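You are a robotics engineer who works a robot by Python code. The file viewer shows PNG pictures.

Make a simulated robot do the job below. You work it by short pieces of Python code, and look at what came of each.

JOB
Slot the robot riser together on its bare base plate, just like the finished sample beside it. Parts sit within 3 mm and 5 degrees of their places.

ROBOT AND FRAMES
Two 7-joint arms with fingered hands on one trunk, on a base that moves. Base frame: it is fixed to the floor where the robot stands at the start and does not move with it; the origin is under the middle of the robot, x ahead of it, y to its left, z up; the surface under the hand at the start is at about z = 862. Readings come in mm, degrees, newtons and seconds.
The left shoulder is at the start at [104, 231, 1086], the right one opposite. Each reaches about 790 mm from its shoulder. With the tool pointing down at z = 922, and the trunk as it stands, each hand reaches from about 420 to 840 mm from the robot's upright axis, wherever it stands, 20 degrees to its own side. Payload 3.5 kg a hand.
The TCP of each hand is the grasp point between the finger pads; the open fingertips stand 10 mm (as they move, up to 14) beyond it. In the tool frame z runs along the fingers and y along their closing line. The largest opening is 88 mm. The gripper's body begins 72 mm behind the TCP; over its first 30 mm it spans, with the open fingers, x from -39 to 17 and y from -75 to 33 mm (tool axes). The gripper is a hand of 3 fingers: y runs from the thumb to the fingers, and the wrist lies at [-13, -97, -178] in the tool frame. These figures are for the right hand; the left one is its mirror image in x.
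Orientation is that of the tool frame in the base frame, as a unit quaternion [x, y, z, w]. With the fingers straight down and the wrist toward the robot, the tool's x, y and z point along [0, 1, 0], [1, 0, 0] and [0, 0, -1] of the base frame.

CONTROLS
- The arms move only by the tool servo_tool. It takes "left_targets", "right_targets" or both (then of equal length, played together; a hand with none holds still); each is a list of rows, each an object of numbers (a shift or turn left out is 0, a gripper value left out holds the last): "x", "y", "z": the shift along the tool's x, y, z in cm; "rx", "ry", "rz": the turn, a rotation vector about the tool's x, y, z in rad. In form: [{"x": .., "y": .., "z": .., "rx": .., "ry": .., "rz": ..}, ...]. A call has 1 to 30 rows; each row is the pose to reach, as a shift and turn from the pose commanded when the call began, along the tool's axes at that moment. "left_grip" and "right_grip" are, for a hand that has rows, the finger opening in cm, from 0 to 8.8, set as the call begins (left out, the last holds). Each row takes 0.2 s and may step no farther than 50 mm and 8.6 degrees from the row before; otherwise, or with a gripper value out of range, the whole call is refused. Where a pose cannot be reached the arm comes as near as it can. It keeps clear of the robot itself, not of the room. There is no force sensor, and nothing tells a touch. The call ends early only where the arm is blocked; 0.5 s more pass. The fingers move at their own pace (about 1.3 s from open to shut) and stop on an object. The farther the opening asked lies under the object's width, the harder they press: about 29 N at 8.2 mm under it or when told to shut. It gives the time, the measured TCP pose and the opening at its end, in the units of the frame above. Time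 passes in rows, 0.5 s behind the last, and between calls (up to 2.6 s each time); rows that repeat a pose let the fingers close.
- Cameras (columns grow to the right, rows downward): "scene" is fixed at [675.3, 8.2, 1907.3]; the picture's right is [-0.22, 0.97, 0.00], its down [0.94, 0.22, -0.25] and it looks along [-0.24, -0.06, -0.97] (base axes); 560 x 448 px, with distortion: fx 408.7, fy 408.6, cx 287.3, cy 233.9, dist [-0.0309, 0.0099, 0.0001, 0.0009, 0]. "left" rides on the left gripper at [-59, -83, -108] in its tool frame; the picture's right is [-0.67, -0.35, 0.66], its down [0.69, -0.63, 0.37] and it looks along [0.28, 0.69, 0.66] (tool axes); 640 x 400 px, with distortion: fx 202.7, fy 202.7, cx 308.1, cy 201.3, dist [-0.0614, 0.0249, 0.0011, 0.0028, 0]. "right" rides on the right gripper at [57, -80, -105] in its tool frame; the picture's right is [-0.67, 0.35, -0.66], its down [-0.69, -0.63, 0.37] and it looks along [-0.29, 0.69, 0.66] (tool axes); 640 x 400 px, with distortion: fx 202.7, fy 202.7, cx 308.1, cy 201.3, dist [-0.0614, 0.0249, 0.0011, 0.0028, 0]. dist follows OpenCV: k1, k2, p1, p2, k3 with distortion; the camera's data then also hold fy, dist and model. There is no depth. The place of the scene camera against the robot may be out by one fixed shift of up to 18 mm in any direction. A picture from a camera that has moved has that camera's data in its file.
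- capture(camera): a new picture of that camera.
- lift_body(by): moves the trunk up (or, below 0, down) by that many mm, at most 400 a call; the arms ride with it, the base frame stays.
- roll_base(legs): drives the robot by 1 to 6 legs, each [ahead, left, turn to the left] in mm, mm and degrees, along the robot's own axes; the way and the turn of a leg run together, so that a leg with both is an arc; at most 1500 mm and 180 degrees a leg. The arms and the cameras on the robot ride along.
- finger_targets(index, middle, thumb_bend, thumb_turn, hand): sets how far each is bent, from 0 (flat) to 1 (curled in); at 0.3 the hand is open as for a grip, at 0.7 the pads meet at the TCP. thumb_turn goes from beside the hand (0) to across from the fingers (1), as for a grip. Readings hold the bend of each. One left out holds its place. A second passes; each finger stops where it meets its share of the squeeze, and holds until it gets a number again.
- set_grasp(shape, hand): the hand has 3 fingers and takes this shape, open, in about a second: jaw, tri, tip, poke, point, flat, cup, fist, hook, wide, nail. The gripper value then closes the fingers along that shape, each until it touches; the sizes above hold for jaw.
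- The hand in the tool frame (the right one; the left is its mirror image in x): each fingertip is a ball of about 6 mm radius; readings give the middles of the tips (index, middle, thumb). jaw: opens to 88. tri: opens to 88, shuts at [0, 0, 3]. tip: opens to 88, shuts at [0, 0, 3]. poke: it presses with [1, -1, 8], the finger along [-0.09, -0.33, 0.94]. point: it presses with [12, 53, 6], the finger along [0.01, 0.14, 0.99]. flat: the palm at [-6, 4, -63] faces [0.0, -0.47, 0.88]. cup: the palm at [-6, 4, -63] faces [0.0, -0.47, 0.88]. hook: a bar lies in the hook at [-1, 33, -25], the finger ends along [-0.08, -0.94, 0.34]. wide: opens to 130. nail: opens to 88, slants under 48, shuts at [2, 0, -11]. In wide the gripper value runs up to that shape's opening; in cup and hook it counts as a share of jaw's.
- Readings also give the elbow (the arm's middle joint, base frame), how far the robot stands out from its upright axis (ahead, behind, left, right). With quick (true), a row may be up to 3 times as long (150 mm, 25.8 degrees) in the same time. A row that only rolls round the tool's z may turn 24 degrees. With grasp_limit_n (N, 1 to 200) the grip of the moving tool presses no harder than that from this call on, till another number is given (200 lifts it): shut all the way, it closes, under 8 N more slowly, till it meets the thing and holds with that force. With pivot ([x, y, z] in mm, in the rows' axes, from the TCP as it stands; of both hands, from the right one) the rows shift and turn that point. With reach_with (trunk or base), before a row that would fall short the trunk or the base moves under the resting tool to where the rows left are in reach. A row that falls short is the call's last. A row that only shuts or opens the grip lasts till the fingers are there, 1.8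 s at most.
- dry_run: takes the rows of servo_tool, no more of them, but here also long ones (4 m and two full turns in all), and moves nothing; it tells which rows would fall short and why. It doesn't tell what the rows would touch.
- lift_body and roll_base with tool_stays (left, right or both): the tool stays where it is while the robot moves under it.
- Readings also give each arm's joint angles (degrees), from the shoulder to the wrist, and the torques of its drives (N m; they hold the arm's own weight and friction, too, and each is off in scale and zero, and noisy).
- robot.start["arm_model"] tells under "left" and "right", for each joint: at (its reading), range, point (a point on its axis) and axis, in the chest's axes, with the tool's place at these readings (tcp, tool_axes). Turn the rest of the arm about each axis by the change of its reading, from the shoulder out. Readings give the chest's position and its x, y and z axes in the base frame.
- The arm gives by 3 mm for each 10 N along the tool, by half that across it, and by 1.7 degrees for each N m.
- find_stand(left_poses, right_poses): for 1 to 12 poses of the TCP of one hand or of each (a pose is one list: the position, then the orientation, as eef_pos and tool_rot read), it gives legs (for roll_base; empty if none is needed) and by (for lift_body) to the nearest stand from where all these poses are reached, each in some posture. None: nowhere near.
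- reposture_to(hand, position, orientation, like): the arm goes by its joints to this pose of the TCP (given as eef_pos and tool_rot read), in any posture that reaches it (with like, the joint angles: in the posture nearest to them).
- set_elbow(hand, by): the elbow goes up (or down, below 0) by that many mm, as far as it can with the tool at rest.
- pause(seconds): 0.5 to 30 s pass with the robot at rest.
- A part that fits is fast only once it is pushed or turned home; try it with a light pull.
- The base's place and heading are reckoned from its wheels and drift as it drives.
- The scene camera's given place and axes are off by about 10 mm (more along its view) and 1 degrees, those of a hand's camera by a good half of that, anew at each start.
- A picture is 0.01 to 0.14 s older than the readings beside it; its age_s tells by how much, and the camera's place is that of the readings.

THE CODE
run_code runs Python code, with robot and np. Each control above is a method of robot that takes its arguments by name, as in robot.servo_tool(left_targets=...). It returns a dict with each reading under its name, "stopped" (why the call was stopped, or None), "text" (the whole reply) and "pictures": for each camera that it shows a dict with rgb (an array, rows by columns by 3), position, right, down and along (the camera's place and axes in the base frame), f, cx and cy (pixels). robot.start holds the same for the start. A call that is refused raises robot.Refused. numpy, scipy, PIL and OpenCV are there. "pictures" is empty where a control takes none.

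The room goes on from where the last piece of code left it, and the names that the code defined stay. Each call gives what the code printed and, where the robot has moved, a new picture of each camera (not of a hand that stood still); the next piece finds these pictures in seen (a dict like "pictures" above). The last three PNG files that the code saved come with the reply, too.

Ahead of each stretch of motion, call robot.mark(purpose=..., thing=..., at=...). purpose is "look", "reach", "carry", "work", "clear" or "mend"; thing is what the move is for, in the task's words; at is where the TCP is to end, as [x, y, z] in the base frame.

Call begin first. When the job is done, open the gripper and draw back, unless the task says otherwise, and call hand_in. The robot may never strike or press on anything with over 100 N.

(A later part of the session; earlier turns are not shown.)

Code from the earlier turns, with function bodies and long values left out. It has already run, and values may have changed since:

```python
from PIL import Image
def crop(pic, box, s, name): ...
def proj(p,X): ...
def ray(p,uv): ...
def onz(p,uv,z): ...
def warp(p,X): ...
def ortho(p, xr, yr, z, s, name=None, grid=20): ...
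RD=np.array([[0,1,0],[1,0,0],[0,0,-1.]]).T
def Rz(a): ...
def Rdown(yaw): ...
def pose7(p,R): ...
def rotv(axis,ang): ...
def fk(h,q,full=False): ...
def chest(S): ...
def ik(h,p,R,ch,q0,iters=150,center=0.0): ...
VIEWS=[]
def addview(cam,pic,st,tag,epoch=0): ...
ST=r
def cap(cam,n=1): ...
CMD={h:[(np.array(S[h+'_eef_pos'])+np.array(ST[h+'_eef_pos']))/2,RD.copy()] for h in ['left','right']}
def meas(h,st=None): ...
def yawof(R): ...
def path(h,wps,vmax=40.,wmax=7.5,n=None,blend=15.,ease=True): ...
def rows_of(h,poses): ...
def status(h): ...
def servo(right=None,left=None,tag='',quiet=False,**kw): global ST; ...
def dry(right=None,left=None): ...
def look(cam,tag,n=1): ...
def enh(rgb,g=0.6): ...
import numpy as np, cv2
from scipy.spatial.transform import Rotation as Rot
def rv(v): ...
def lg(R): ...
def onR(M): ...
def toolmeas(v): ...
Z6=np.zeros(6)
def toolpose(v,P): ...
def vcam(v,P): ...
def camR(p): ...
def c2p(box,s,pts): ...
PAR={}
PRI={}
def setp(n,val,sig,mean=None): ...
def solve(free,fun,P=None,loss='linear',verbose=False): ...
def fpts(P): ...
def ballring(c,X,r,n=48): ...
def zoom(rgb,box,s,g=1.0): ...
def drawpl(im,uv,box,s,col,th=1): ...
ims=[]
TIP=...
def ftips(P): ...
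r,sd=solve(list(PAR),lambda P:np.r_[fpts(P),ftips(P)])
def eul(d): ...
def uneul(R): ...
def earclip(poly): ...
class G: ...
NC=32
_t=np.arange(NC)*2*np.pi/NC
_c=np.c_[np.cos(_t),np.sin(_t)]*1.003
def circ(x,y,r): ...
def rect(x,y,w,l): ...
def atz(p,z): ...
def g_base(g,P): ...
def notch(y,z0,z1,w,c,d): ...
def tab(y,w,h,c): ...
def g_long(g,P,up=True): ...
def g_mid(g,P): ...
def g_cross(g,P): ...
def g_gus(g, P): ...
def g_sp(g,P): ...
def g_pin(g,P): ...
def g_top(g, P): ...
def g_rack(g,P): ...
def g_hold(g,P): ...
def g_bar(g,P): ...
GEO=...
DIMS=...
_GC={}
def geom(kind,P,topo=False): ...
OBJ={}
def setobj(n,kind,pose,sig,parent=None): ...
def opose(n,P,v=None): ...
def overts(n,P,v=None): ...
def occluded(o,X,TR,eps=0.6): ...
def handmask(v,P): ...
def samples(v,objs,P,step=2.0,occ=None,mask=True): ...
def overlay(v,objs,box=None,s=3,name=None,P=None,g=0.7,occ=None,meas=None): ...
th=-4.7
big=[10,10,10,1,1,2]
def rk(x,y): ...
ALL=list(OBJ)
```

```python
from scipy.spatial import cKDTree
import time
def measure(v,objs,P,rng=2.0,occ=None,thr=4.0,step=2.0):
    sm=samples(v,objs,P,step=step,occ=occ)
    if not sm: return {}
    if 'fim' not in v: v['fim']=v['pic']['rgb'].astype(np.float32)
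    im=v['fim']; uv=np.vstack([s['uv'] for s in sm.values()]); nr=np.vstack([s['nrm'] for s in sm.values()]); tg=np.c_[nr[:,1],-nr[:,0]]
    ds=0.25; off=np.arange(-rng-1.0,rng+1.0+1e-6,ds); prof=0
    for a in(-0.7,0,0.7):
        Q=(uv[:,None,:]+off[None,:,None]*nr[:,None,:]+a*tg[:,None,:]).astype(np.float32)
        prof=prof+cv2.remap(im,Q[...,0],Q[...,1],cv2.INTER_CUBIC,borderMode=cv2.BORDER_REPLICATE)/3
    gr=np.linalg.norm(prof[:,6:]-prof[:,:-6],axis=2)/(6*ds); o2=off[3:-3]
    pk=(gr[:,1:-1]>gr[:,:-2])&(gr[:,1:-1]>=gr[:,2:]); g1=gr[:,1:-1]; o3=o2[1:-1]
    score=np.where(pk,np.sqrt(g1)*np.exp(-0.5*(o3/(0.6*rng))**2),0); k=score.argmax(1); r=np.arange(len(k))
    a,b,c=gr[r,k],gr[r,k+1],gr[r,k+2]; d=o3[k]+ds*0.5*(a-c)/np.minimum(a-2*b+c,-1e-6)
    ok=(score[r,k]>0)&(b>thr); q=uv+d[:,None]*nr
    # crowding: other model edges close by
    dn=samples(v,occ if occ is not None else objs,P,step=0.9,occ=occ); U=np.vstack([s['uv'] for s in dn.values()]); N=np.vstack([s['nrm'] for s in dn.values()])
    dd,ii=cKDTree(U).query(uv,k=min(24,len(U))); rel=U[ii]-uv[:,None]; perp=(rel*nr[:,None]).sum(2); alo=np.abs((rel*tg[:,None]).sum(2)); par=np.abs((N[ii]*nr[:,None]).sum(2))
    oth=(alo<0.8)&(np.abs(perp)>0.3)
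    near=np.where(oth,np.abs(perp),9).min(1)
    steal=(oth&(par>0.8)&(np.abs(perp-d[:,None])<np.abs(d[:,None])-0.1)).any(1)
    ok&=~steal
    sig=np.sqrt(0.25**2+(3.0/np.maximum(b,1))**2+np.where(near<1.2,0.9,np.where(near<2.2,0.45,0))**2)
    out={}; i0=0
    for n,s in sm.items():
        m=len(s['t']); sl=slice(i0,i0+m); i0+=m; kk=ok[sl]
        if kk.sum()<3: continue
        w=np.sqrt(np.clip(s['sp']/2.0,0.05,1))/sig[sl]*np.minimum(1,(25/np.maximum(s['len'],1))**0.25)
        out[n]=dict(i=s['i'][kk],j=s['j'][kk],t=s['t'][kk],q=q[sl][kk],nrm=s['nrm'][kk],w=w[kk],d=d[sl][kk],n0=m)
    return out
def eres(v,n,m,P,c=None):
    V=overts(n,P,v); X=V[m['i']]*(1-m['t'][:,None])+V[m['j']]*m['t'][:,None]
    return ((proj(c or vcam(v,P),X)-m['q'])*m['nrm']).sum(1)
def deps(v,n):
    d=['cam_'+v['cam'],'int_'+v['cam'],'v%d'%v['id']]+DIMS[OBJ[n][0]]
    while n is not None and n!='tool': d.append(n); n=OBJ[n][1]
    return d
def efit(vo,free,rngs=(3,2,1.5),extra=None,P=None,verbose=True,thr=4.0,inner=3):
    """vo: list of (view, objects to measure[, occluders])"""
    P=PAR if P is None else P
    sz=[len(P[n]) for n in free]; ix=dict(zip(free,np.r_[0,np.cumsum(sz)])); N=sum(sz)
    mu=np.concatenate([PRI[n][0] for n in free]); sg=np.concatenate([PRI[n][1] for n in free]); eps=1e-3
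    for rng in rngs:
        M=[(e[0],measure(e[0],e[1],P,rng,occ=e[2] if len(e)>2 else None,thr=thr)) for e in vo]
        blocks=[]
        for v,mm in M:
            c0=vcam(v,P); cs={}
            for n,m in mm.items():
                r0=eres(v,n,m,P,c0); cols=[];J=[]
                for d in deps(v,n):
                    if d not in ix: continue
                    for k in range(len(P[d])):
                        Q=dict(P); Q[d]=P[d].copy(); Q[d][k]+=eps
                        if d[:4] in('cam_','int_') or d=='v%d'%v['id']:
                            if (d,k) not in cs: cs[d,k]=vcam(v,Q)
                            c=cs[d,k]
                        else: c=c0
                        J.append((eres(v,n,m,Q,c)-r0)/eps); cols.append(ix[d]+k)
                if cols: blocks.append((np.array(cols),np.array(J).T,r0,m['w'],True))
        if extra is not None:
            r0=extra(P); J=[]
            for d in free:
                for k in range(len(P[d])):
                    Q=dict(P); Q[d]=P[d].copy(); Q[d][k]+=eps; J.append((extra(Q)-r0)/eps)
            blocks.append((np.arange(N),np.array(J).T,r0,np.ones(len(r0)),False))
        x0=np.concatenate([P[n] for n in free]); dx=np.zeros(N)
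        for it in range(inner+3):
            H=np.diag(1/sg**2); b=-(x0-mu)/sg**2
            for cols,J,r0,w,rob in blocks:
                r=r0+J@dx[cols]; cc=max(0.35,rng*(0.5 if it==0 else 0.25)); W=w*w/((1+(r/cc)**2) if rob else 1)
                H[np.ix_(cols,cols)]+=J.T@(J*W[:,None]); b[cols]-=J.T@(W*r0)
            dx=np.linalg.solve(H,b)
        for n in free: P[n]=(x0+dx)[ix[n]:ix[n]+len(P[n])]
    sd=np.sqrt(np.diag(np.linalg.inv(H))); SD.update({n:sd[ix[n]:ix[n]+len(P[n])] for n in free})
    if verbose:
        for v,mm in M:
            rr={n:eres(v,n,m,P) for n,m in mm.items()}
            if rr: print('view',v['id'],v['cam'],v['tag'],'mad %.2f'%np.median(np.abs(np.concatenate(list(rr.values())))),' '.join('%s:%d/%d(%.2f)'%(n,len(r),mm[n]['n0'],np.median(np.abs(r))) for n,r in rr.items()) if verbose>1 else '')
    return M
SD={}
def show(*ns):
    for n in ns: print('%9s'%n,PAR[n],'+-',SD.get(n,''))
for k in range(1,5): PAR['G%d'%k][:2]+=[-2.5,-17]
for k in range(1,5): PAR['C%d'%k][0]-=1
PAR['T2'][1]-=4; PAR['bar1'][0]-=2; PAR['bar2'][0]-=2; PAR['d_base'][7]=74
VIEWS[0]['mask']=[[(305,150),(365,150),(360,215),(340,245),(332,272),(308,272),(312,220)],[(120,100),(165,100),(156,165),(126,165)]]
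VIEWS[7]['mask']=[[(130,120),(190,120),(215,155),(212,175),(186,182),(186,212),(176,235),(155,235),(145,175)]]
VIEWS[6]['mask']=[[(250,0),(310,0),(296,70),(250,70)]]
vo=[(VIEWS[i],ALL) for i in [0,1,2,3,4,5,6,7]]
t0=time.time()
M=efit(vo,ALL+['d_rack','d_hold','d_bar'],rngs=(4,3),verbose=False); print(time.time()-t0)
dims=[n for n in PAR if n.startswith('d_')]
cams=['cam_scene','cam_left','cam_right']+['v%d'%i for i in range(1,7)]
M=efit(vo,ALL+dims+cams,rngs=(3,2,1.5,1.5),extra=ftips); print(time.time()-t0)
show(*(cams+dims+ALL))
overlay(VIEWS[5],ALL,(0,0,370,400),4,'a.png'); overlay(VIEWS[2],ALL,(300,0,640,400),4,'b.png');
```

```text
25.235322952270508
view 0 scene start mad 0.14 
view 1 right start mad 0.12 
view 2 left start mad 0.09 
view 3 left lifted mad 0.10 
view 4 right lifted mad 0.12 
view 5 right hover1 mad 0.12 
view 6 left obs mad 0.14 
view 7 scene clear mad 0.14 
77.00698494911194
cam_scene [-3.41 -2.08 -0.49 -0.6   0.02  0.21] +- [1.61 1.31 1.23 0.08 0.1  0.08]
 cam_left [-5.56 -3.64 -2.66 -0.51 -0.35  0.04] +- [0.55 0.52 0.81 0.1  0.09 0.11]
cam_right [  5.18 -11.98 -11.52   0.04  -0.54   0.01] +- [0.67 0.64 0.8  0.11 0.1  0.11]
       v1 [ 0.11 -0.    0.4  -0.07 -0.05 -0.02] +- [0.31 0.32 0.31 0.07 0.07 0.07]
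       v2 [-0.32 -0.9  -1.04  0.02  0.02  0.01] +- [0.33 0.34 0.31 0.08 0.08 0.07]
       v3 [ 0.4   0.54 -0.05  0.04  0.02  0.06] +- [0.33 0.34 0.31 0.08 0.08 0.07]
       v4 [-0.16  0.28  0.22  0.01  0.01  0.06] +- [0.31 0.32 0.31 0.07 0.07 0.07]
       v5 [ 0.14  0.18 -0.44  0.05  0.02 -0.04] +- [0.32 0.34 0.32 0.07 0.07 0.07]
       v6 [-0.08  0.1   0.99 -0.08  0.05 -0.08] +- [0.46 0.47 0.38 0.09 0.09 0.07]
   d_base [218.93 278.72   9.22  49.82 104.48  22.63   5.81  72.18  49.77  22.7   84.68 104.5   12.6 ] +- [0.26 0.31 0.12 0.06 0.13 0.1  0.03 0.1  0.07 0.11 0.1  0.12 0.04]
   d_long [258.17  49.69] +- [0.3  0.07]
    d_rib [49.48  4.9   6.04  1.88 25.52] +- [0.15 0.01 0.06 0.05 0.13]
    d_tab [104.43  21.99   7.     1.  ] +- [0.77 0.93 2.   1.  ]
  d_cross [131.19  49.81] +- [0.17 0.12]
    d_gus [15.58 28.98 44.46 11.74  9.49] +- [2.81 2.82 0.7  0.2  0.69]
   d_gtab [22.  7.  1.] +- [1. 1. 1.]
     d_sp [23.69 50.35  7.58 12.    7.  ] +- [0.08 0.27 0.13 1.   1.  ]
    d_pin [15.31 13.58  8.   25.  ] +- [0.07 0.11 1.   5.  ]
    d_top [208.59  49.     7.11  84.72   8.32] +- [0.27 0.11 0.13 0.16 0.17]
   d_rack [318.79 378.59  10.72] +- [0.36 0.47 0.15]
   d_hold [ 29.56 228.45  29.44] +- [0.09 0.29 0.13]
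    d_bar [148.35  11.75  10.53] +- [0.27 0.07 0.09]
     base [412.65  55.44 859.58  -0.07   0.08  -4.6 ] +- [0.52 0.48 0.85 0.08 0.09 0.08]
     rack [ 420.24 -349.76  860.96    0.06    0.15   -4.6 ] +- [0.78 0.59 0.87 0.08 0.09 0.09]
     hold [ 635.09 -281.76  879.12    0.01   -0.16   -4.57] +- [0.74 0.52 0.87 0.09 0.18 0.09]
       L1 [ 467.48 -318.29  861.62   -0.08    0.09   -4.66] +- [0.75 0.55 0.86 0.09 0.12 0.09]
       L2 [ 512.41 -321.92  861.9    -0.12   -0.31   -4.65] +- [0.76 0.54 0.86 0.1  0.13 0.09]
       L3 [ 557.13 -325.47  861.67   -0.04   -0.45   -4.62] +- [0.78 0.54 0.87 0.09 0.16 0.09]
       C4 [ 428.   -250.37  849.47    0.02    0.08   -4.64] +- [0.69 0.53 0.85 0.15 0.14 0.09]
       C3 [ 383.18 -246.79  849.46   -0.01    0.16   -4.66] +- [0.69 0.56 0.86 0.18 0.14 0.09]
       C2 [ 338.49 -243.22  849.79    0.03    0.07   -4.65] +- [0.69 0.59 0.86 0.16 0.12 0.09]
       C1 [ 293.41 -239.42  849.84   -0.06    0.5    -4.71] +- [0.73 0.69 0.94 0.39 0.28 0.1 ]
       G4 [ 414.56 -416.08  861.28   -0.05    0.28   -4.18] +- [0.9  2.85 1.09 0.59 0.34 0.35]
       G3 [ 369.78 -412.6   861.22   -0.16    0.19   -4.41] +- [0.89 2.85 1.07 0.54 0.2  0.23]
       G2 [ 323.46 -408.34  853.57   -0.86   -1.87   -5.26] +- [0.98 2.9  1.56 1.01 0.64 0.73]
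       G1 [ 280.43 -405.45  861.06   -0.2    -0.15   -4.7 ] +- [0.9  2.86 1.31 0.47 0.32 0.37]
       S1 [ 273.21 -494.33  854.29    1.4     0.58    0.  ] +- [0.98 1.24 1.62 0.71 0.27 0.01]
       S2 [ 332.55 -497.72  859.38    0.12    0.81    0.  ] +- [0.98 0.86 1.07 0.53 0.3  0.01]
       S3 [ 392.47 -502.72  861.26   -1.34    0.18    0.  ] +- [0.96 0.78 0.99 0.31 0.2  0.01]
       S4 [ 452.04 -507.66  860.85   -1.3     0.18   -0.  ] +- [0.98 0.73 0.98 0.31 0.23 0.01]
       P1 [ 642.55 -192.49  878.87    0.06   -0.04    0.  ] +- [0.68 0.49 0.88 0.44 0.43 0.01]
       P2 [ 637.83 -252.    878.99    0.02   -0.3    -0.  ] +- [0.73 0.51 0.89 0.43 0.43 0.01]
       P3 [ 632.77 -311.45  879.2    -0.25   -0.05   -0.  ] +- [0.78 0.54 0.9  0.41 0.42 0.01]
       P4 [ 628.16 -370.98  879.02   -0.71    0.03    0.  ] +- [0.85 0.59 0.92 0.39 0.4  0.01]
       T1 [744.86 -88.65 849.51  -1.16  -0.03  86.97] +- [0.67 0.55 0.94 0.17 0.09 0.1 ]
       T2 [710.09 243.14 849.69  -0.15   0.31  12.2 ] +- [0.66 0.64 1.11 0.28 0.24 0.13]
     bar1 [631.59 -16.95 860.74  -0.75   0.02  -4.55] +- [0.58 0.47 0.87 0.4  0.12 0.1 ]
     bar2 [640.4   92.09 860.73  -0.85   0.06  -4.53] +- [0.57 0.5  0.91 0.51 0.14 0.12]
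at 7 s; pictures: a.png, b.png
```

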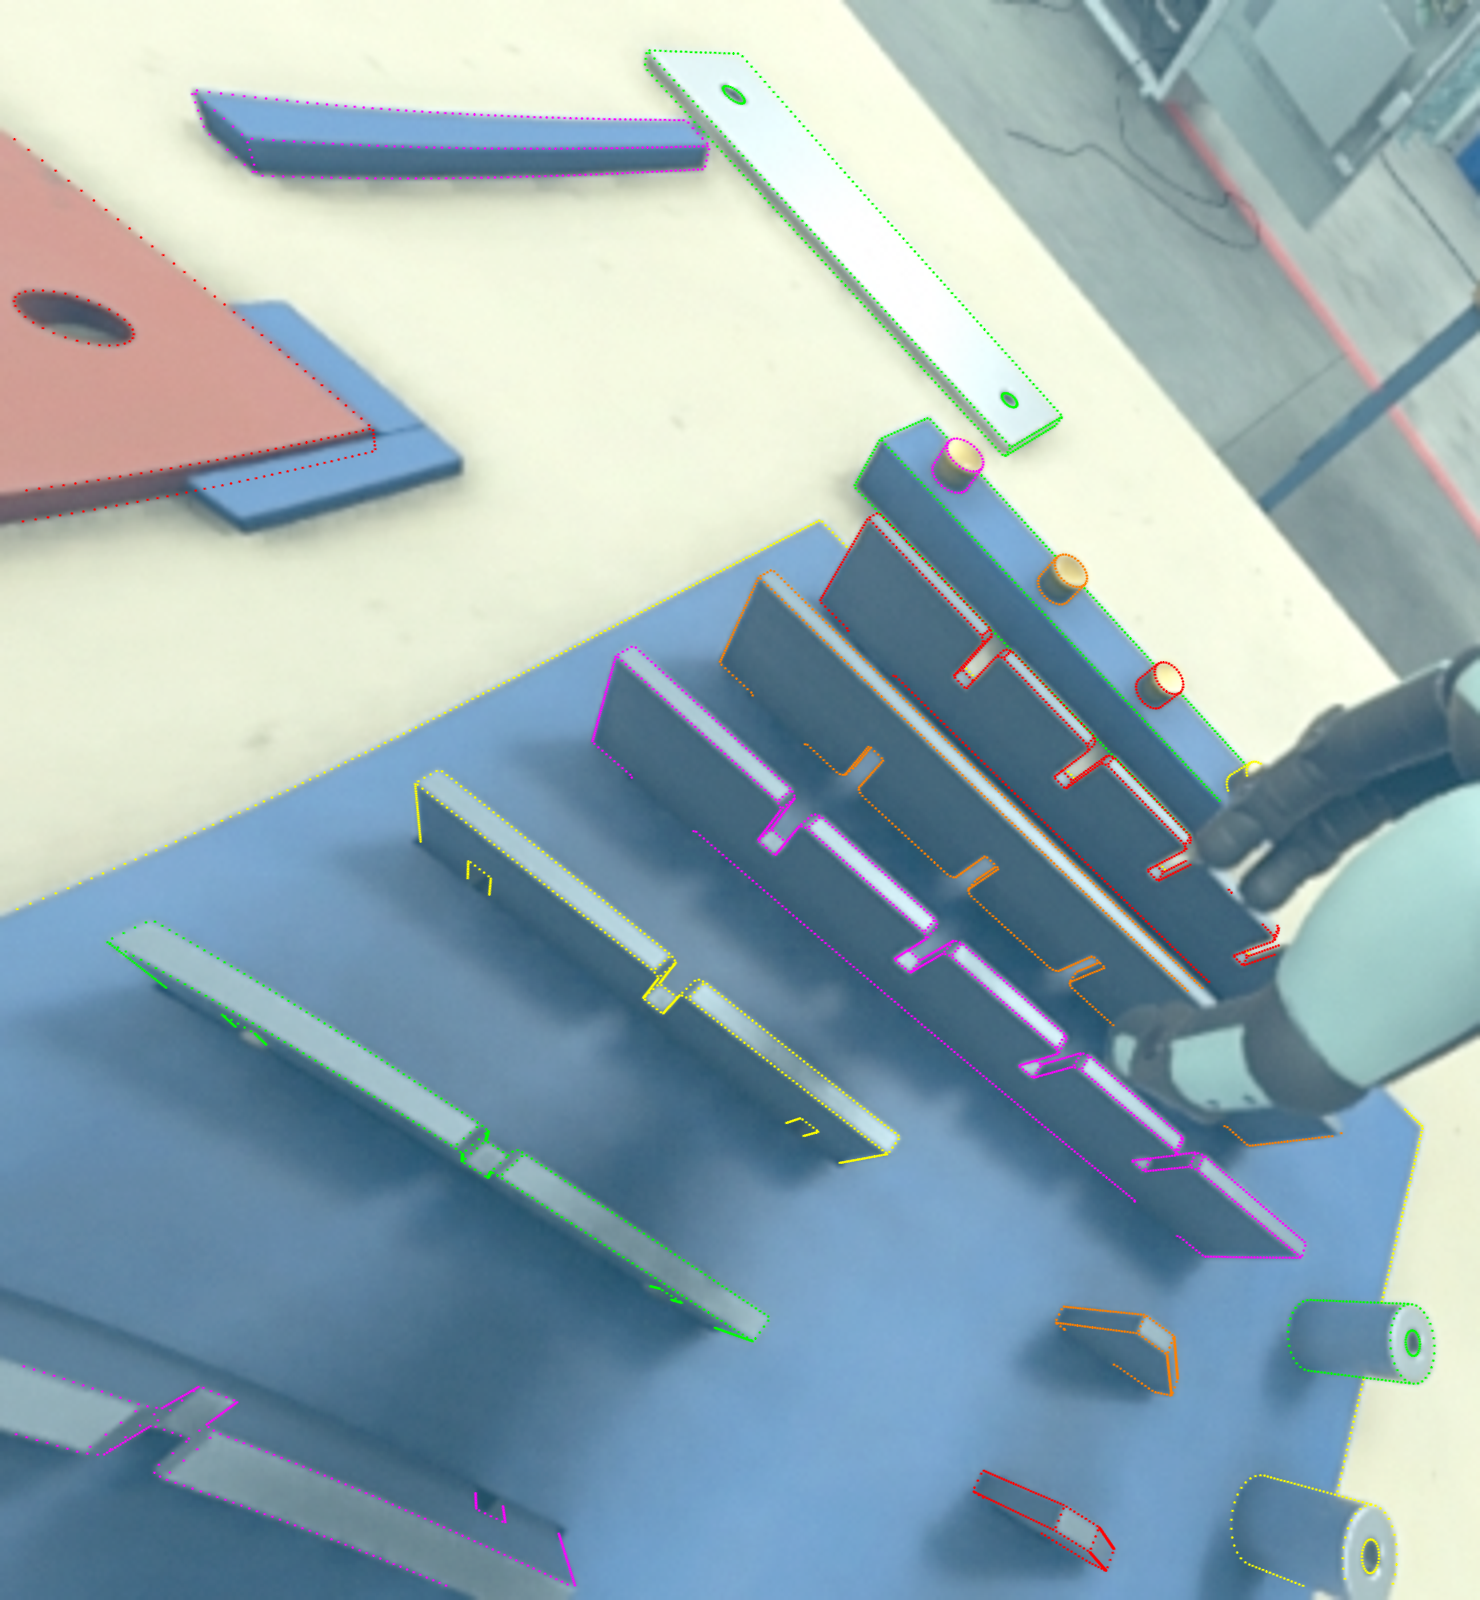

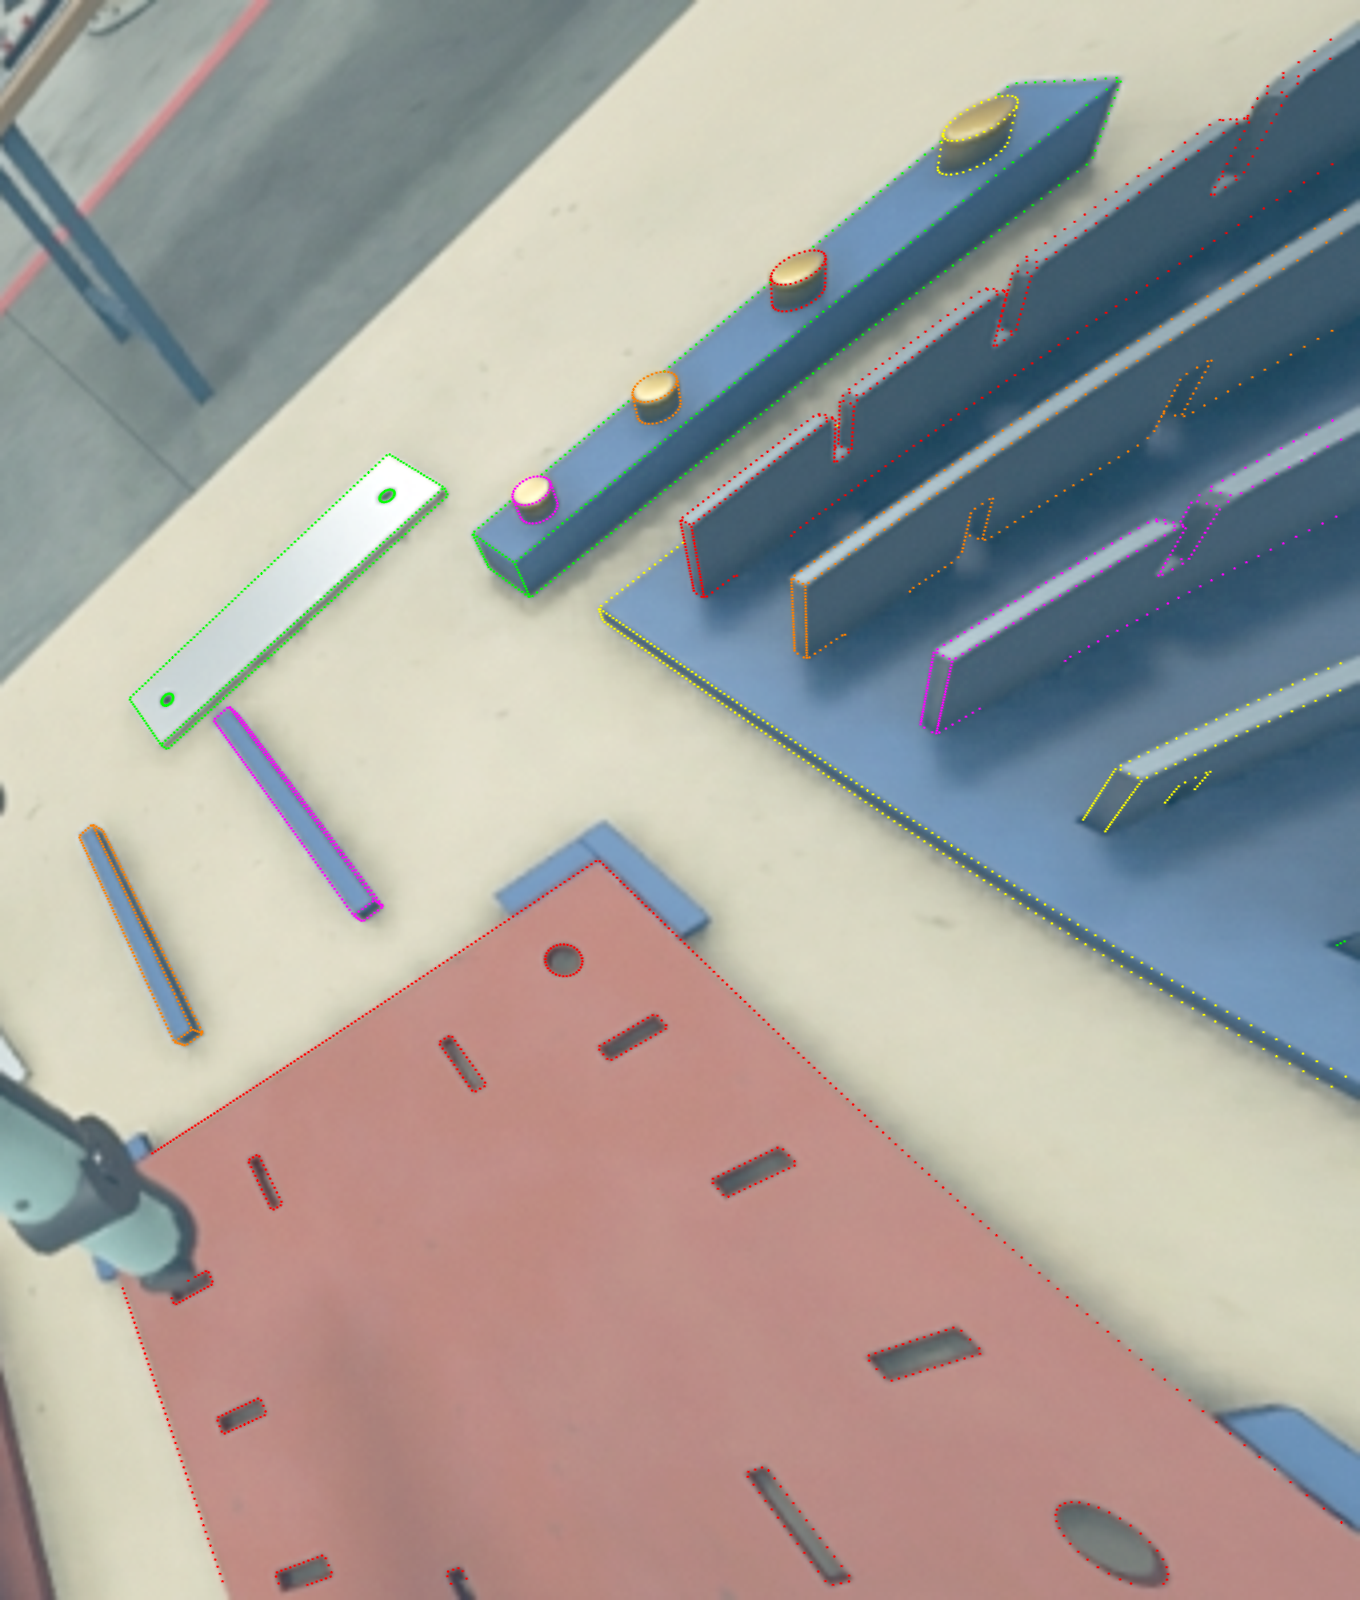

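```python
setp('d_base',[220,280,10,50,105,22.8,5.8,72.5,50,22.8,85,105,12.8],[.1,.1,.1,.01,.01,.2,.2,.3,.01,.2,.01,.01,.2])
setp('d_long',[260,50],[.3,.01]); setp('d_rib',[50,5,6,2,25.5],[.02,.02,.3,.3,.5]); setp('d_tab',[105,22,9,1.5],[.01,.3,2,1]); setp('d_cross',[132,50],[.5,.01])
setp('d_gus',[19.5,25.5,45,12,10],[.01,1,1,1,1]); setp('d_gtab',[22,9,1.5],1); setp('d_sp',[24,50,8,12,8],[.3,.3,1,1,1]); setp('d_pin',[16,14,8,25],[1,1,1,5])
setp('d_top',[210,50,6,85,8.8],[.3,.3,.5,.01,1]); setp('d_rack',[320,380,12],[.3,.3,.3]); setp('d_hold',[30,230,30],.3); setp('d_bar',[150,12,12],1)
def repri(n,z=None,sig=None):
    PAR[n][3:5]=0
    if z is not None: PAR[n][2]=z
    setp(n,PAR[n],sig)
flat=[10,10,.3,.01,.01,2]
repri('base',860,[10,10,.3,.01,.01,2]); repri('rack',862,flat); repri('hold',880,flat); repri('bar1',861.5,[10,10,1,.01,.01,2]); repri('bar2',861.5,[10,10,1,.01,.01,2])
for n in['T1','T2']: repri(n,850,flat)
for n in['L1','L2','L3']: repri(n,862,[10,10,.3,.02,.5,2])
for k in range(1,5):
    repri('C%d'%k,850,[10,10,.3,.02,.5,2]); PAR['G%d'%k][1]-=4; PAR['G%d'%k][5]=-4.6; repri('G%d'%k,862,[10,10,.3,.05,.5,.5])
    repri('S%d'%k,862,[10,10,.3,.05,.05,.01]); repri('P%d'%k,880,[10,10,.3,.05,.05,.01])
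for g in ('G','S'):
    a,b=PAR[g+'3'][:2],PAR[g+'4'][:2]
    PAR[g+'2'][:2]=2*a-b; PAR[g+'1'][:2]=3*a-2*b
M=efit(vo,ALL+dims+cams,rngs=(3,2,1.5,1.2),extra=ftips)
show(*(cams+dims+ALL)); print(ftips(PAR)*1.5)
```

```text
view 0 scene start mad 0.14 
view 1 right start mad 0.12 
view 2 left start mad 0.09 
view 3 left lifted mad 0.10 
view 4 right lifted mad 0.12 
view 5 right hover1 mad 0.12 
view 6 left obs mad 0.14 
view 7 scene clear mad 0.14 
cam_scene [-4.77 -2.29  5.7  -0.58 -0.1   0.18] +- [1.01 0.8  0.35 0.04 0.05 0.08]
 cam_left [-5.71 -5.06 -4.58 -0.57 -0.32  0.07] +- [0.5  0.42 0.34 0.07 0.07 0.1 ]
cam_right [  4.59 -13.48 -13.33  -0.04  -0.52   0.04] +- [0.52 0.52 0.34 0.07 0.07 0.1 ]
       v1 [-0.26 -0.53  0.73 -0.07 -0.05 -0.02] +- [0.29 0.29 0.29 0.07 0.07 0.07]
       v2 [-0.03 -0.66 -0.77  0.01  0.    0.01] +- [0.31 0.33 0.29 0.07 0.07 0.07]
       v3 [ 0.68  0.78  0.22  0.03 -0.01  0.06] +- [0.31 0.33 0.29 0.07 0.07 0.07]
       v4 [-0.54 -0.26  0.53  0.02  0.01  0.06] +- [0.29 0.29 0.29 0.07 0.07 0.07]
       v5 [ 0.46 -0.12 -0.56  0.04  0.01 -0.04] +- [0.28 0.29 0.29 0.07 0.07 0.07]
       v6 [-0.3   0.83  0.74 -0.03  0.03 -0.09] +- [0.45 0.4  0.31 0.07 0.07 0.07]
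   d_base [219.92 279.93   9.76  50.   105.    22.74   5.83  72.48  50.    22.8   85.01 105.    12.66] +- [0.07 0.06 0.08 0.01 0.01 0.09 0.03 0.06 0.01 0.1  0.01 0.01 0.04]
   d_long [259.51  50.  ] +- [0.09 0.01]
    d_rib [49.99  4.95  6.1   1.87 25.74] +- [0.02 0.01 0.05 0.05 0.11]
    d_tab [105.   22.    9.    1.5] +- [0.01 0.3  2.   1.  ]
  d_cross [131.74  50.  ] +- [0.09 0.01]
    d_gus [19.5  25.1  44.53 11.73  9.86] +- [0.01 0.29 0.25 0.18 0.49]
   d_gtab [22.   9.   1.5] +- [1. 1. 1.]
     d_sp [23.76 49.62  7.7  12.    8.  ] +- [0.06 0.12 0.12 1.   1.  ]
    d_pin [15.47 13.54  8.   25.  ] +- [0.06 0.09 1.   5.  ]
    d_top [209.73  49.66   7.3   85.     8.41] +- [0.13 0.09 0.11 0.01 0.18]
   d_rack [320.16 379.98  10.99] +- [0.1  0.15 0.13]
   d_hold [ 29.77 229.53  29.5 ] +- [0.07 0.13 0.1 ]
    d_bar [149.18  11.72  10.69] +- [0.19 0.06 0.08]
     base [412.22  56.13 860.25  -0.01   0.    -4.64] +- [0.39 0.39 0.11 0.01 0.01 0.08]
     rack [ 419.66 -350.79  861.72    0.      0.01   -4.62] +- [0.59 0.4  0.11 0.01 0.01 0.08]
     hold [ 635.54 -282.74  879.97    0.     -0.     -4.61] +- [0.53 0.39 0.11 0.01 0.01 0.08]
       L1 [ 467.16 -319.41  861.91   -0.01   -0.07   -4.67] +- [0.56 0.37 0.12 0.02 0.08 0.08]
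       L2 [ 512.29 -323.08  862.26   -0.01   -0.49   -4.65] +- [0.56 0.37 0.12 0.02 0.08 0.08]
       L3 [ 557.33 -326.69  862.08    0.     -0.72   -4.63] +- [0.57 0.37 0.11 0.02 0.1  0.08]
       C4 [ 427.52 -251.13  849.79   -0.     -0.09   -4.69] +- [0.5  0.39 0.14 0.02 0.11 0.08]
       C3 [ 382.44 -247.52  849.8    -0.      0.06   -4.7 ] +- [0.5  0.41 0.15 0.02 0.11 0.08]
       C2 [ 337.52 -243.93  850.02   -0.      0.04   -4.69] +- [0.5  0.44 0.14 0.02 0.09 0.08]
       C1 [ 292.55 -240.09  849.96   -0.      0.14   -4.73] +- [0.53 0.49 0.23 0.02 0.24 0.08]
       G4 [ 413.57 -421.37  862.02   -0.      0.08   -4.41] +- [0.67 0.46 0.26 0.05 0.23 0.27]
       G3 [ 368.56 -417.71  861.96   -0.      0.13   -4.46] +- [0.66 0.46 0.25 0.05 0.16 0.2 ]
       G2 [ 323.63 -414.09  861.97    0.      0.06   -4.65] +- [0.68 0.51 0.28 0.05 0.32 0.33]
       G1 [ 278.75 -410.45  861.98   -0.     -0.06   -4.67] +- [0.67 0.52 0.29 0.05 0.27 0.29]
       S1 [ 271.99 -494.41  861.81   -0.01    0.01    0.  ] +- [0.74 0.53 0.28 0.05 0.05 0.01]
       S2 [ 331.86 -499.26  861.74   -0.02    0.02   -0.  ] +- [0.74 0.48 0.23 0.05 0.05 0.01]
       S3 [ 391.68 -503.99  862.19   -0.02    0.01    0.  ] +- [0.75 0.47 0.21 0.05 0.05 0.01]
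       S4 [ 451.5  -509.07  861.94   -0.01    0.01   -0.  ] +- [0.76 0.43 0.19 0.05 0.05 0.01]
       P1 [ 642.95 -193.1   879.97    0.     -0.      0.  ] +- [0.47 0.4  0.17 0.05 0.05 0.01]
       P2 [ 638.24 -252.87  879.95   -0.     -0.      0.  ] +- [0.52 0.4  0.17 0.05 0.05 0.01]
       P3 [ 633.06 -312.63  880.14   -0.     -0.     -0.  ] +- [0.57 0.4  0.17 0.05 0.05 0.01]
       P4 [ 628.41 -372.33  879.92   -0.01    0.      0.  ] +- [0.62 0.42 0.18 0.05 0.05 0.01]
       T1 [745.95 -88.82 850.16  -0.    -0.    86.91] +- [0.41 0.46 0.15 0.01 0.01 0.08]
       T2 [711.25 244.6  850.15  -0.     0.    12.13] +- [0.53 0.45 0.24 0.01 0.01 0.11]
     bar1 [632.2  -16.72 861.62  -0.    -0.    -4.55] +- [0.4  0.39 0.13 0.01 0.01 0.09]
     bar2 [641.12  92.83 861.68  -0.     0.    -4.54] +- [0.43 0.4  0.15 0.01 0.01 0.1 ]
[-1.44  1.06 -1.17  0.04  0.04 -2.77 -1.68  0.3  -4.15 -0.02  0.64 -1.61  0.36  1.74  0.62  0.78 -0.12 -2.3 ]
at 7 s; pictures: none, as the robot has not moved
```

```python
def planeview(v,o,ex,ey,xr,yr,s,g=0.7,grid=10,P=None):
    c=vcam(v,P or PAR); a=np.arange(xr[0],xr[1],1/s); b=np.arange(yr[1],yr[0],-1/s); A,B=np.meshgrid(a,b)
    im=enh(warp(c,np.asarray(o,float)+A[...,None]*np.asarray(ex,float)+B[...,None]*np.asarray(ey,float)),g).copy()
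    if grid:
        for x in np.arange(np.ceil(xr[0]/grid)*grid,xr[1],grid):
            k=int(round((x-xr[0])*s)); cv2.putText(im,str(int(x)),(k-10,12),0,0.35,(255,0,0),1)
            for y in np.arange(np.ceil(yr[0]/grid)*grid,yr[1],grid): cv2.circle(im,(k,int(round((yr[1]-y)*s))),1,(255,0,0),-1)
        for y in np.arange(np.ceil(yr[0]/grid)*grid,yr[1],grid): cv2.putText(im,str(int(y)),(0,int(round((yr[1]-y)*s))+4),0,0.35,(255,0,0),1)
    return im
p,R=toolpose(VIEWS[5],PAR); print(p,p-CMD['right'][0],lg(R@CMD['right'][1].T))
v=dict(VIEWS[6]); v['pic']=cap('left',8)
Image.fromarray(planeview(v,p,R[:,1],-R[:,2],(-110,80),(-25,130),5)).save('a.png')
```

```text
[ 459.75 -320.1  1002.44] [-2.25 -0.1   2.44] [0.19 0.04 0.27]
at 7 s; pictures: a.png
```

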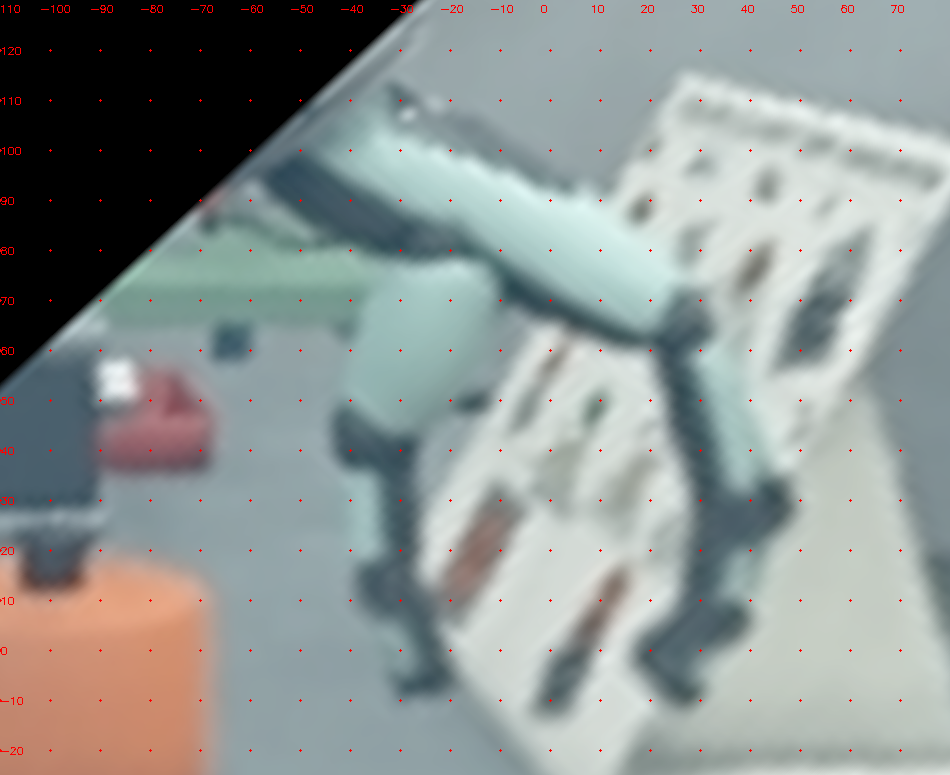

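```python
SV=[.5,.5,.5,.12,.12,.12]
STATIC=['base','rack','hold','bar1','bar2']
LOOSE=[n for n in ALL if n not in STATIC]
def lookfit(cam,tag,objs=None,n=1,free=(),rngs=(3,2,1.2),occ=None,verbose=1):
    v=look(cam,tag,n); setp('v%d'%v['id'],Z6,SV); objs=objs or [o for o in ALL]
    v['objs']=list(objs); efit([(v,objs,occ or objs)],['v%d'%v['id']]+list(free),rngs=rngs,verbose=verbose)
    p,R=toolpose(v,PAR); print(' tool',p,'yaw %.2f'%yawof(R),'dv',PAR['v%d'%v['id']],'| tool-cmd',p-CMD[cam][0],lg(R@CMD[cam][1].T))
    OFF[cam]=(p-CMD[cam][0],R@CMD[cam][1].T)
    return v
OFF={'right':(p-CMD['right'][0],R@CMD['right'][1].T),'left':(np.array([-2.2,.4,1.2]),np.eye(3))}
def want(h,p,R):  # command that should give the true pose (p,R)
    return (np.asarray(p,float)-OFF[h][0],OFF[h][1].T@R)
th=-4.64
def grasp_pose(n,ly=0.,z=None,yaw_add=0.,lx=0.5):
    p,R=opose(n,PAR); yw=PAR[n][5]+yaw_add; q=p+R@[0,ly,0]+Rz(yw)@[lx,0,0]; q[2]=z; return q,Rdown(yw)
gp,gR=grasp_pose('L1',1.0,902)
robot.mark(purpose='reach',thing='first long rib',at=gp.tolist())
servo(right=path('right',[want('right',gp+[0,0,35],gR),want('right',gp,gR)],vmax=25),right_grip=2.2)
v=lookfit('right','pregrasp L1'); print(gp)
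overlay(v,ALL,(0,0,400,400),3,'a.png');
```

```text
right pos [ 468.9 -317.7  902.3] yaw -4.9 err [-1.08  0.65  2.74] [ 0.11 -0.04  0.  ] open 23.1 q [34.1, 67.2, -56.4, 106.1, 46.8, -61.5, 83.5]
view 8 right pregrasp L1 mad 0.14 
 tool [ 468.94 -318.    902.32] yaw -4.88 dv [-0.56  0.1  -0.12  0.11  0.    0.01] | tool-cmd [-1.05  0.35  2.75] [ 0.22 -0.01  0.07]
[ 467.74 -318.46  902.  ]
at 8 s; pictures: scene, right, a.png
```

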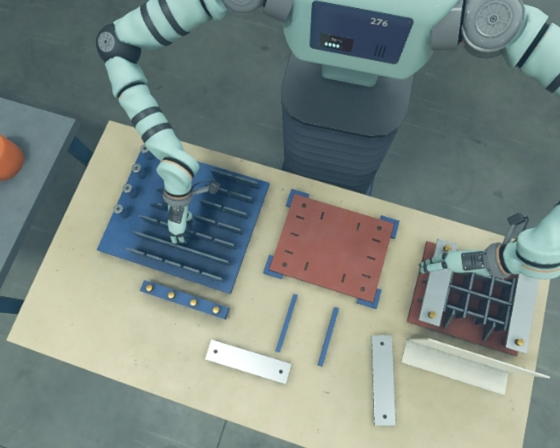

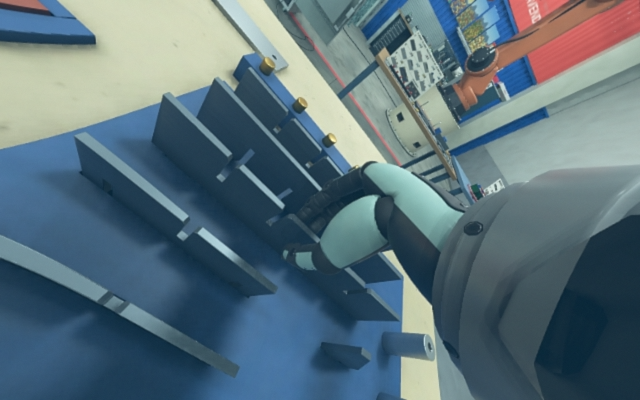

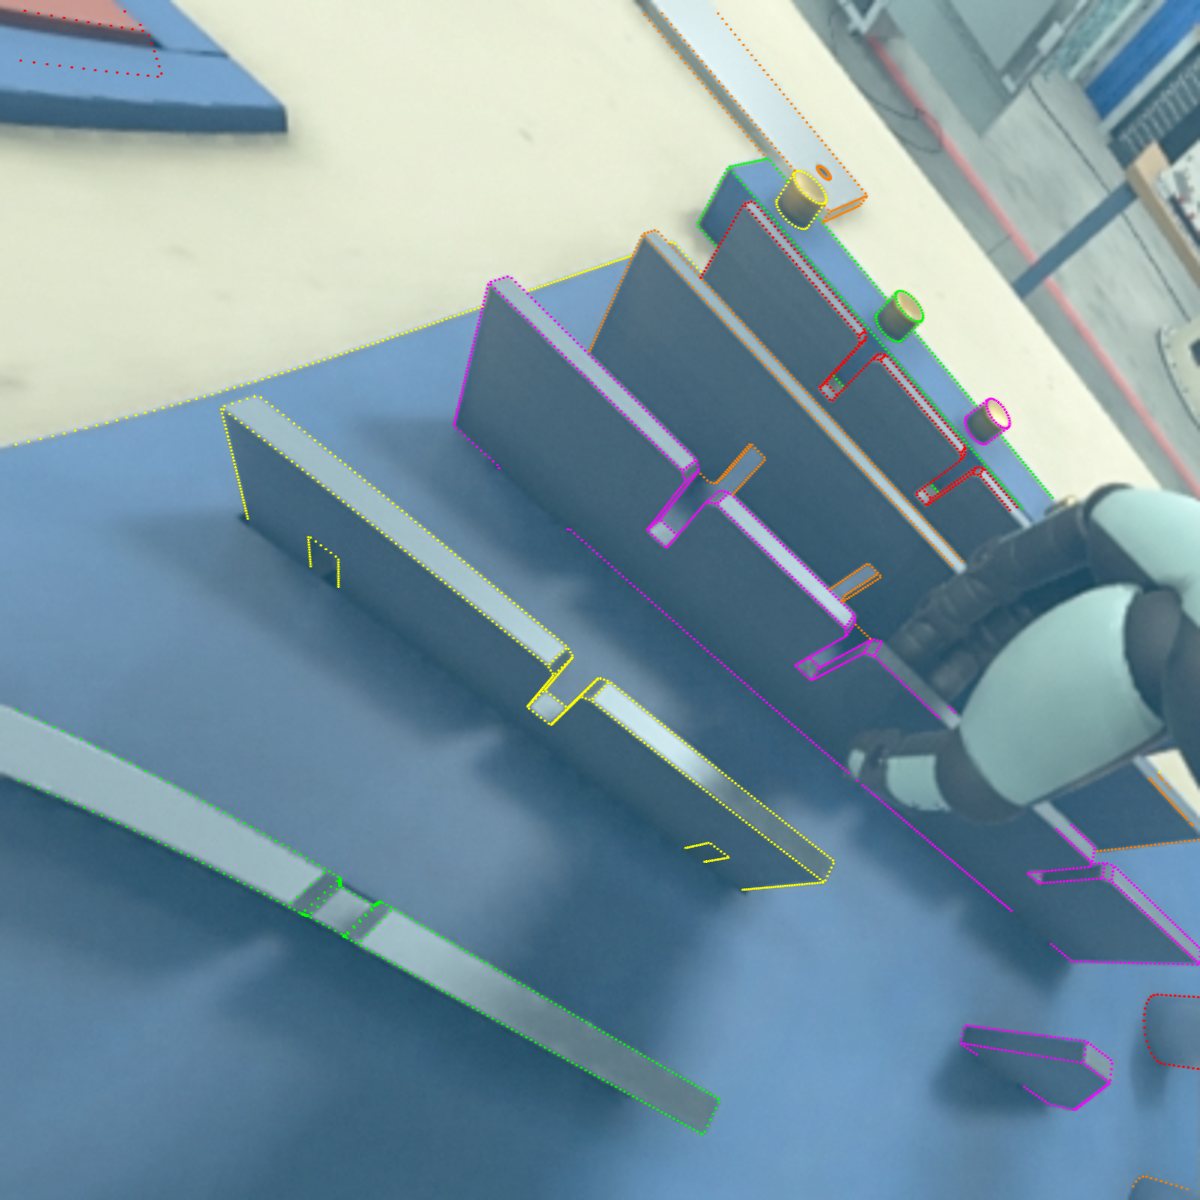

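```python
servo(right=[want('right',gp,gR)]*3,right_grip=0.0)
print(ST['right_fingertips'],ST['right_bend'],ST['right_joint torques'])
L1rack=PAR['L1'].copy(); setp('L1',PAR['L1'],[3,3,1,.5,5,1])
v=lookfit('right','grasped L1',free=['L1']); show('L1'); print(PAR['L1']-L1rack)
overlay(v,ALL,(100,50,420,350),4,'a.png');
```

```text
right pos [ 468.8 -318.9  902.6] yaw -4.9 err [ 0.02 -0.09  3.35] [ 0.13 -0.09 -0.2 ] open 4.5 q [33.9, 67.4, -56.4, 106.3, 46.7, -61.4, 83.6]
[[5.1, 5.6, 3.5], [-9.1, 5.8, 3.0], [-0.2, -9.0, 1.8]] [0.69, 0.7, 0.66, 1.0] [8.12, 8.19, 5.7, 2.22, -0.11, 0.07, 0.08]
view 9 right grasped L1 mad 0.15 
 tool [ 468.03 -318.59  902.28] yaw -4.89 dv [-0.71  0.16  0.3   0.11 -0.01  0.02] | tool-cmd [-0.75  0.22  3.04] [ 0.26 -0.09 -0.15]
       L1 [ 467.21 -319.47  862.2     0.02   -2.53   -4.67] +- [0.06 0.03 0.07 0.04 0.09 0.02]
[ 0.05 -0.06  0.29  0.03 -2.46  0.  ]
at 9 s; pictures: scene, right, a.png
```

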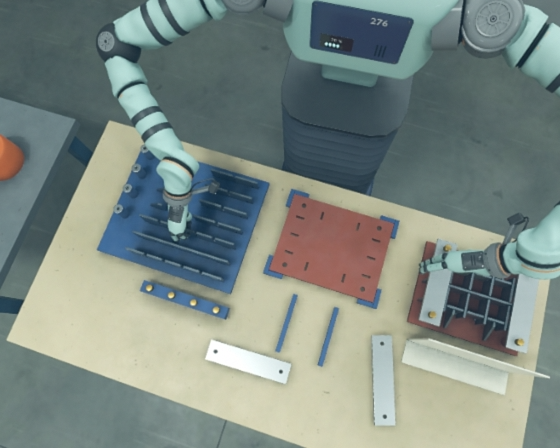

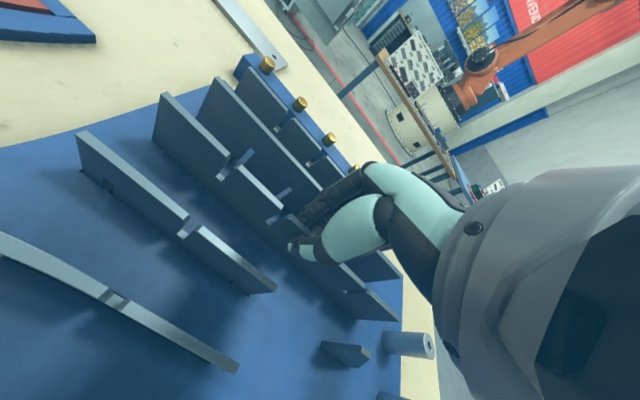

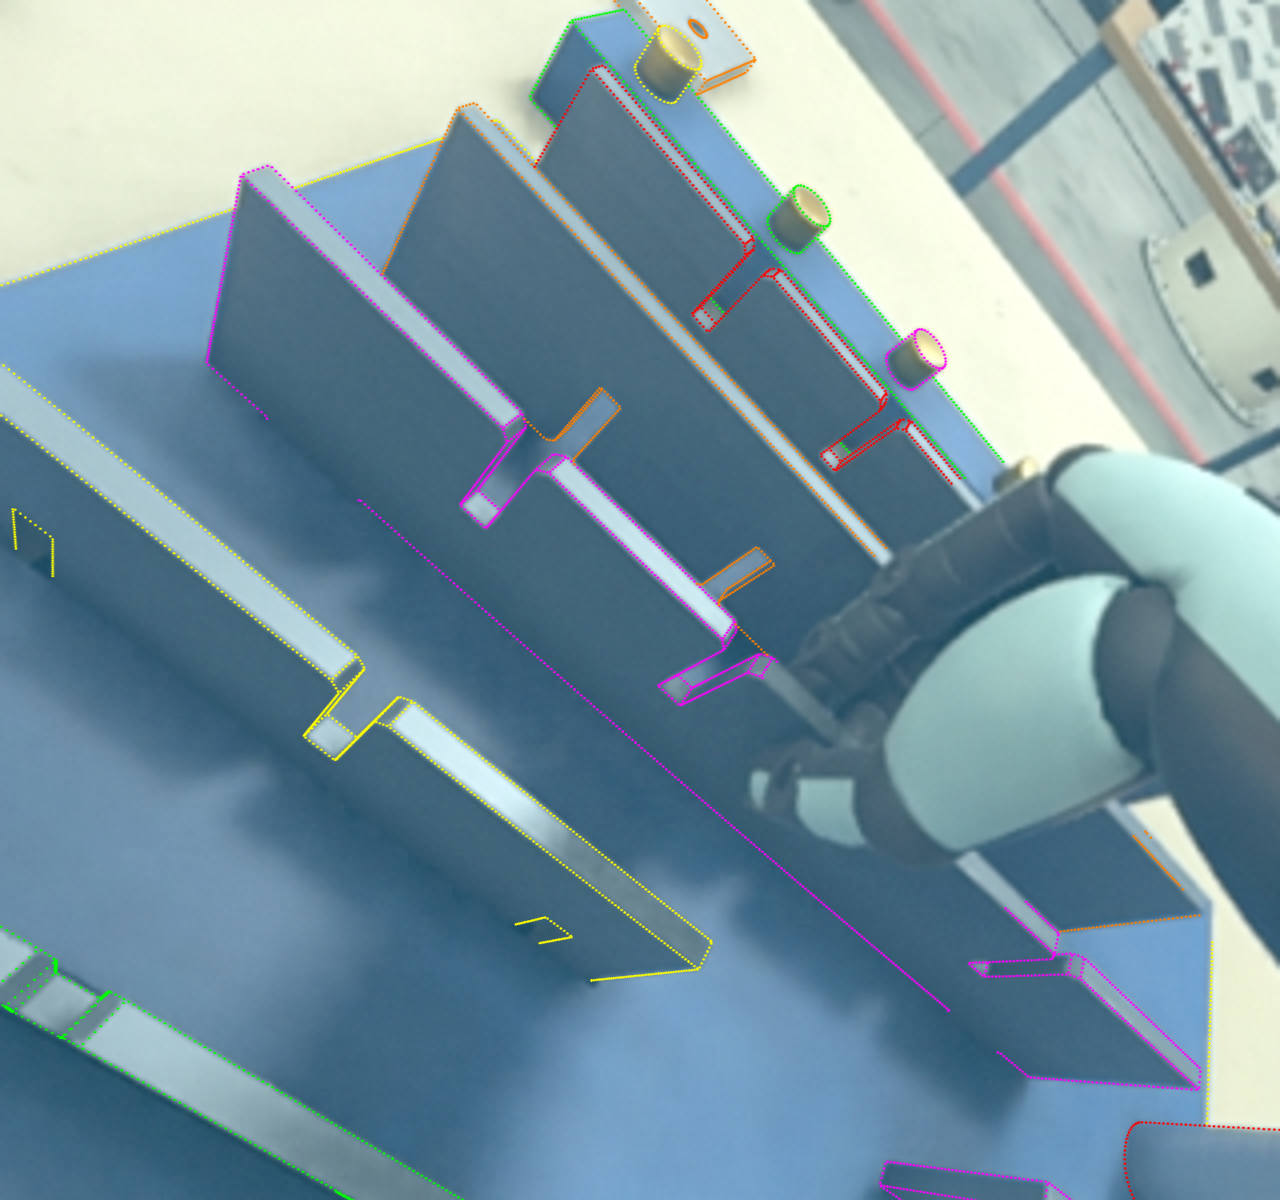

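```python
def to_tool(n,v,hn,sig=(3,3,3,3,3,3)):
    p,R=opose(n,PAR,v); pt,Rt=toolpose(v,PAR)
    # held pose is kept in a frame that rides with the tool and is level when the tool points down
    F=Rt@RD.T; OBJ[hn]=(OBJ[n][0],'tool'); setp(hn,np.r_[F.T@(p-pt),uneul(F.T@R)],sig)
def opose(n,P,v=None):
    d=P[n]; p=d[:3]; R=eul(d[3:]); par=OBJ[n][1]
    if par is None: return p,R
    if par=='tool':
        p0,R0=toolpose(v if v['cam']!='scene' and 'of' not in v else v['of'],P); R0=R0@RD.T
    else: p0,R0=opose(par,P,v)
    return p0+R0@p,R0@R
def rel(h,d,R=None): return (CMD[h][0]+np.asarray(d,float),CMD[h][1] if R is None else R)
to_tool('L1',v,'hL1'); print(PAR['hL1']); ALL.remove('L1')
robot.mark(purpose='carry',thing='first long rib to the far slots of the base plate',at=[464,52,900])
servo(right=path('right',[rel('right',[0,0,35])],vmax=12))
print(ST['right_fingertips'])
v=lookfit('right','lifted L1',objs=ALL+['hL1'],free=['hL1'],rngs=(4,3,2,1.2)); show('hL1')
overlay(v,ALL+['hL1'],(100,50,420,350),4,'a.png'); crop(enh(v['pic']['rgb'],.7),(100,50,420,350),4,'b.png')
```

```text
[ -0.8   -0.98 -40.08  -0.03  -2.46   0.22]
right pos [ 467.4 -317.4  936.4] yaw -4.9 err [-1.38  1.41  2.15] [ 0.13 -0.09 -0.2 ] open 0.5 q [35.9, 70.9, -54.8, 110.7, 51.9, -65.0, 84.1]
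[[4.4, 3.6, 2.9], [-5.8, 5.8, 3.3], [0.1, -7.3, 1.0]]
view 10 right lifted L1 mad 0.13 
 tool [ 467.62 -318.27  936.04] yaw -4.87 dv [ 0.17 -0.48 -0.1   0.09  0.02  0.  ] | tool-cmd [-1.17  0.54  1.79] [ 0.27 -0.09 -0.13]
      hL1 [ -4.84   1.09 -40.61   3.24   4.32   3.23] +- [0.03 0.03 0.05 0.03 0.05 0.02]
at 11 s; pictures: scene, right, a.png, b.png
```

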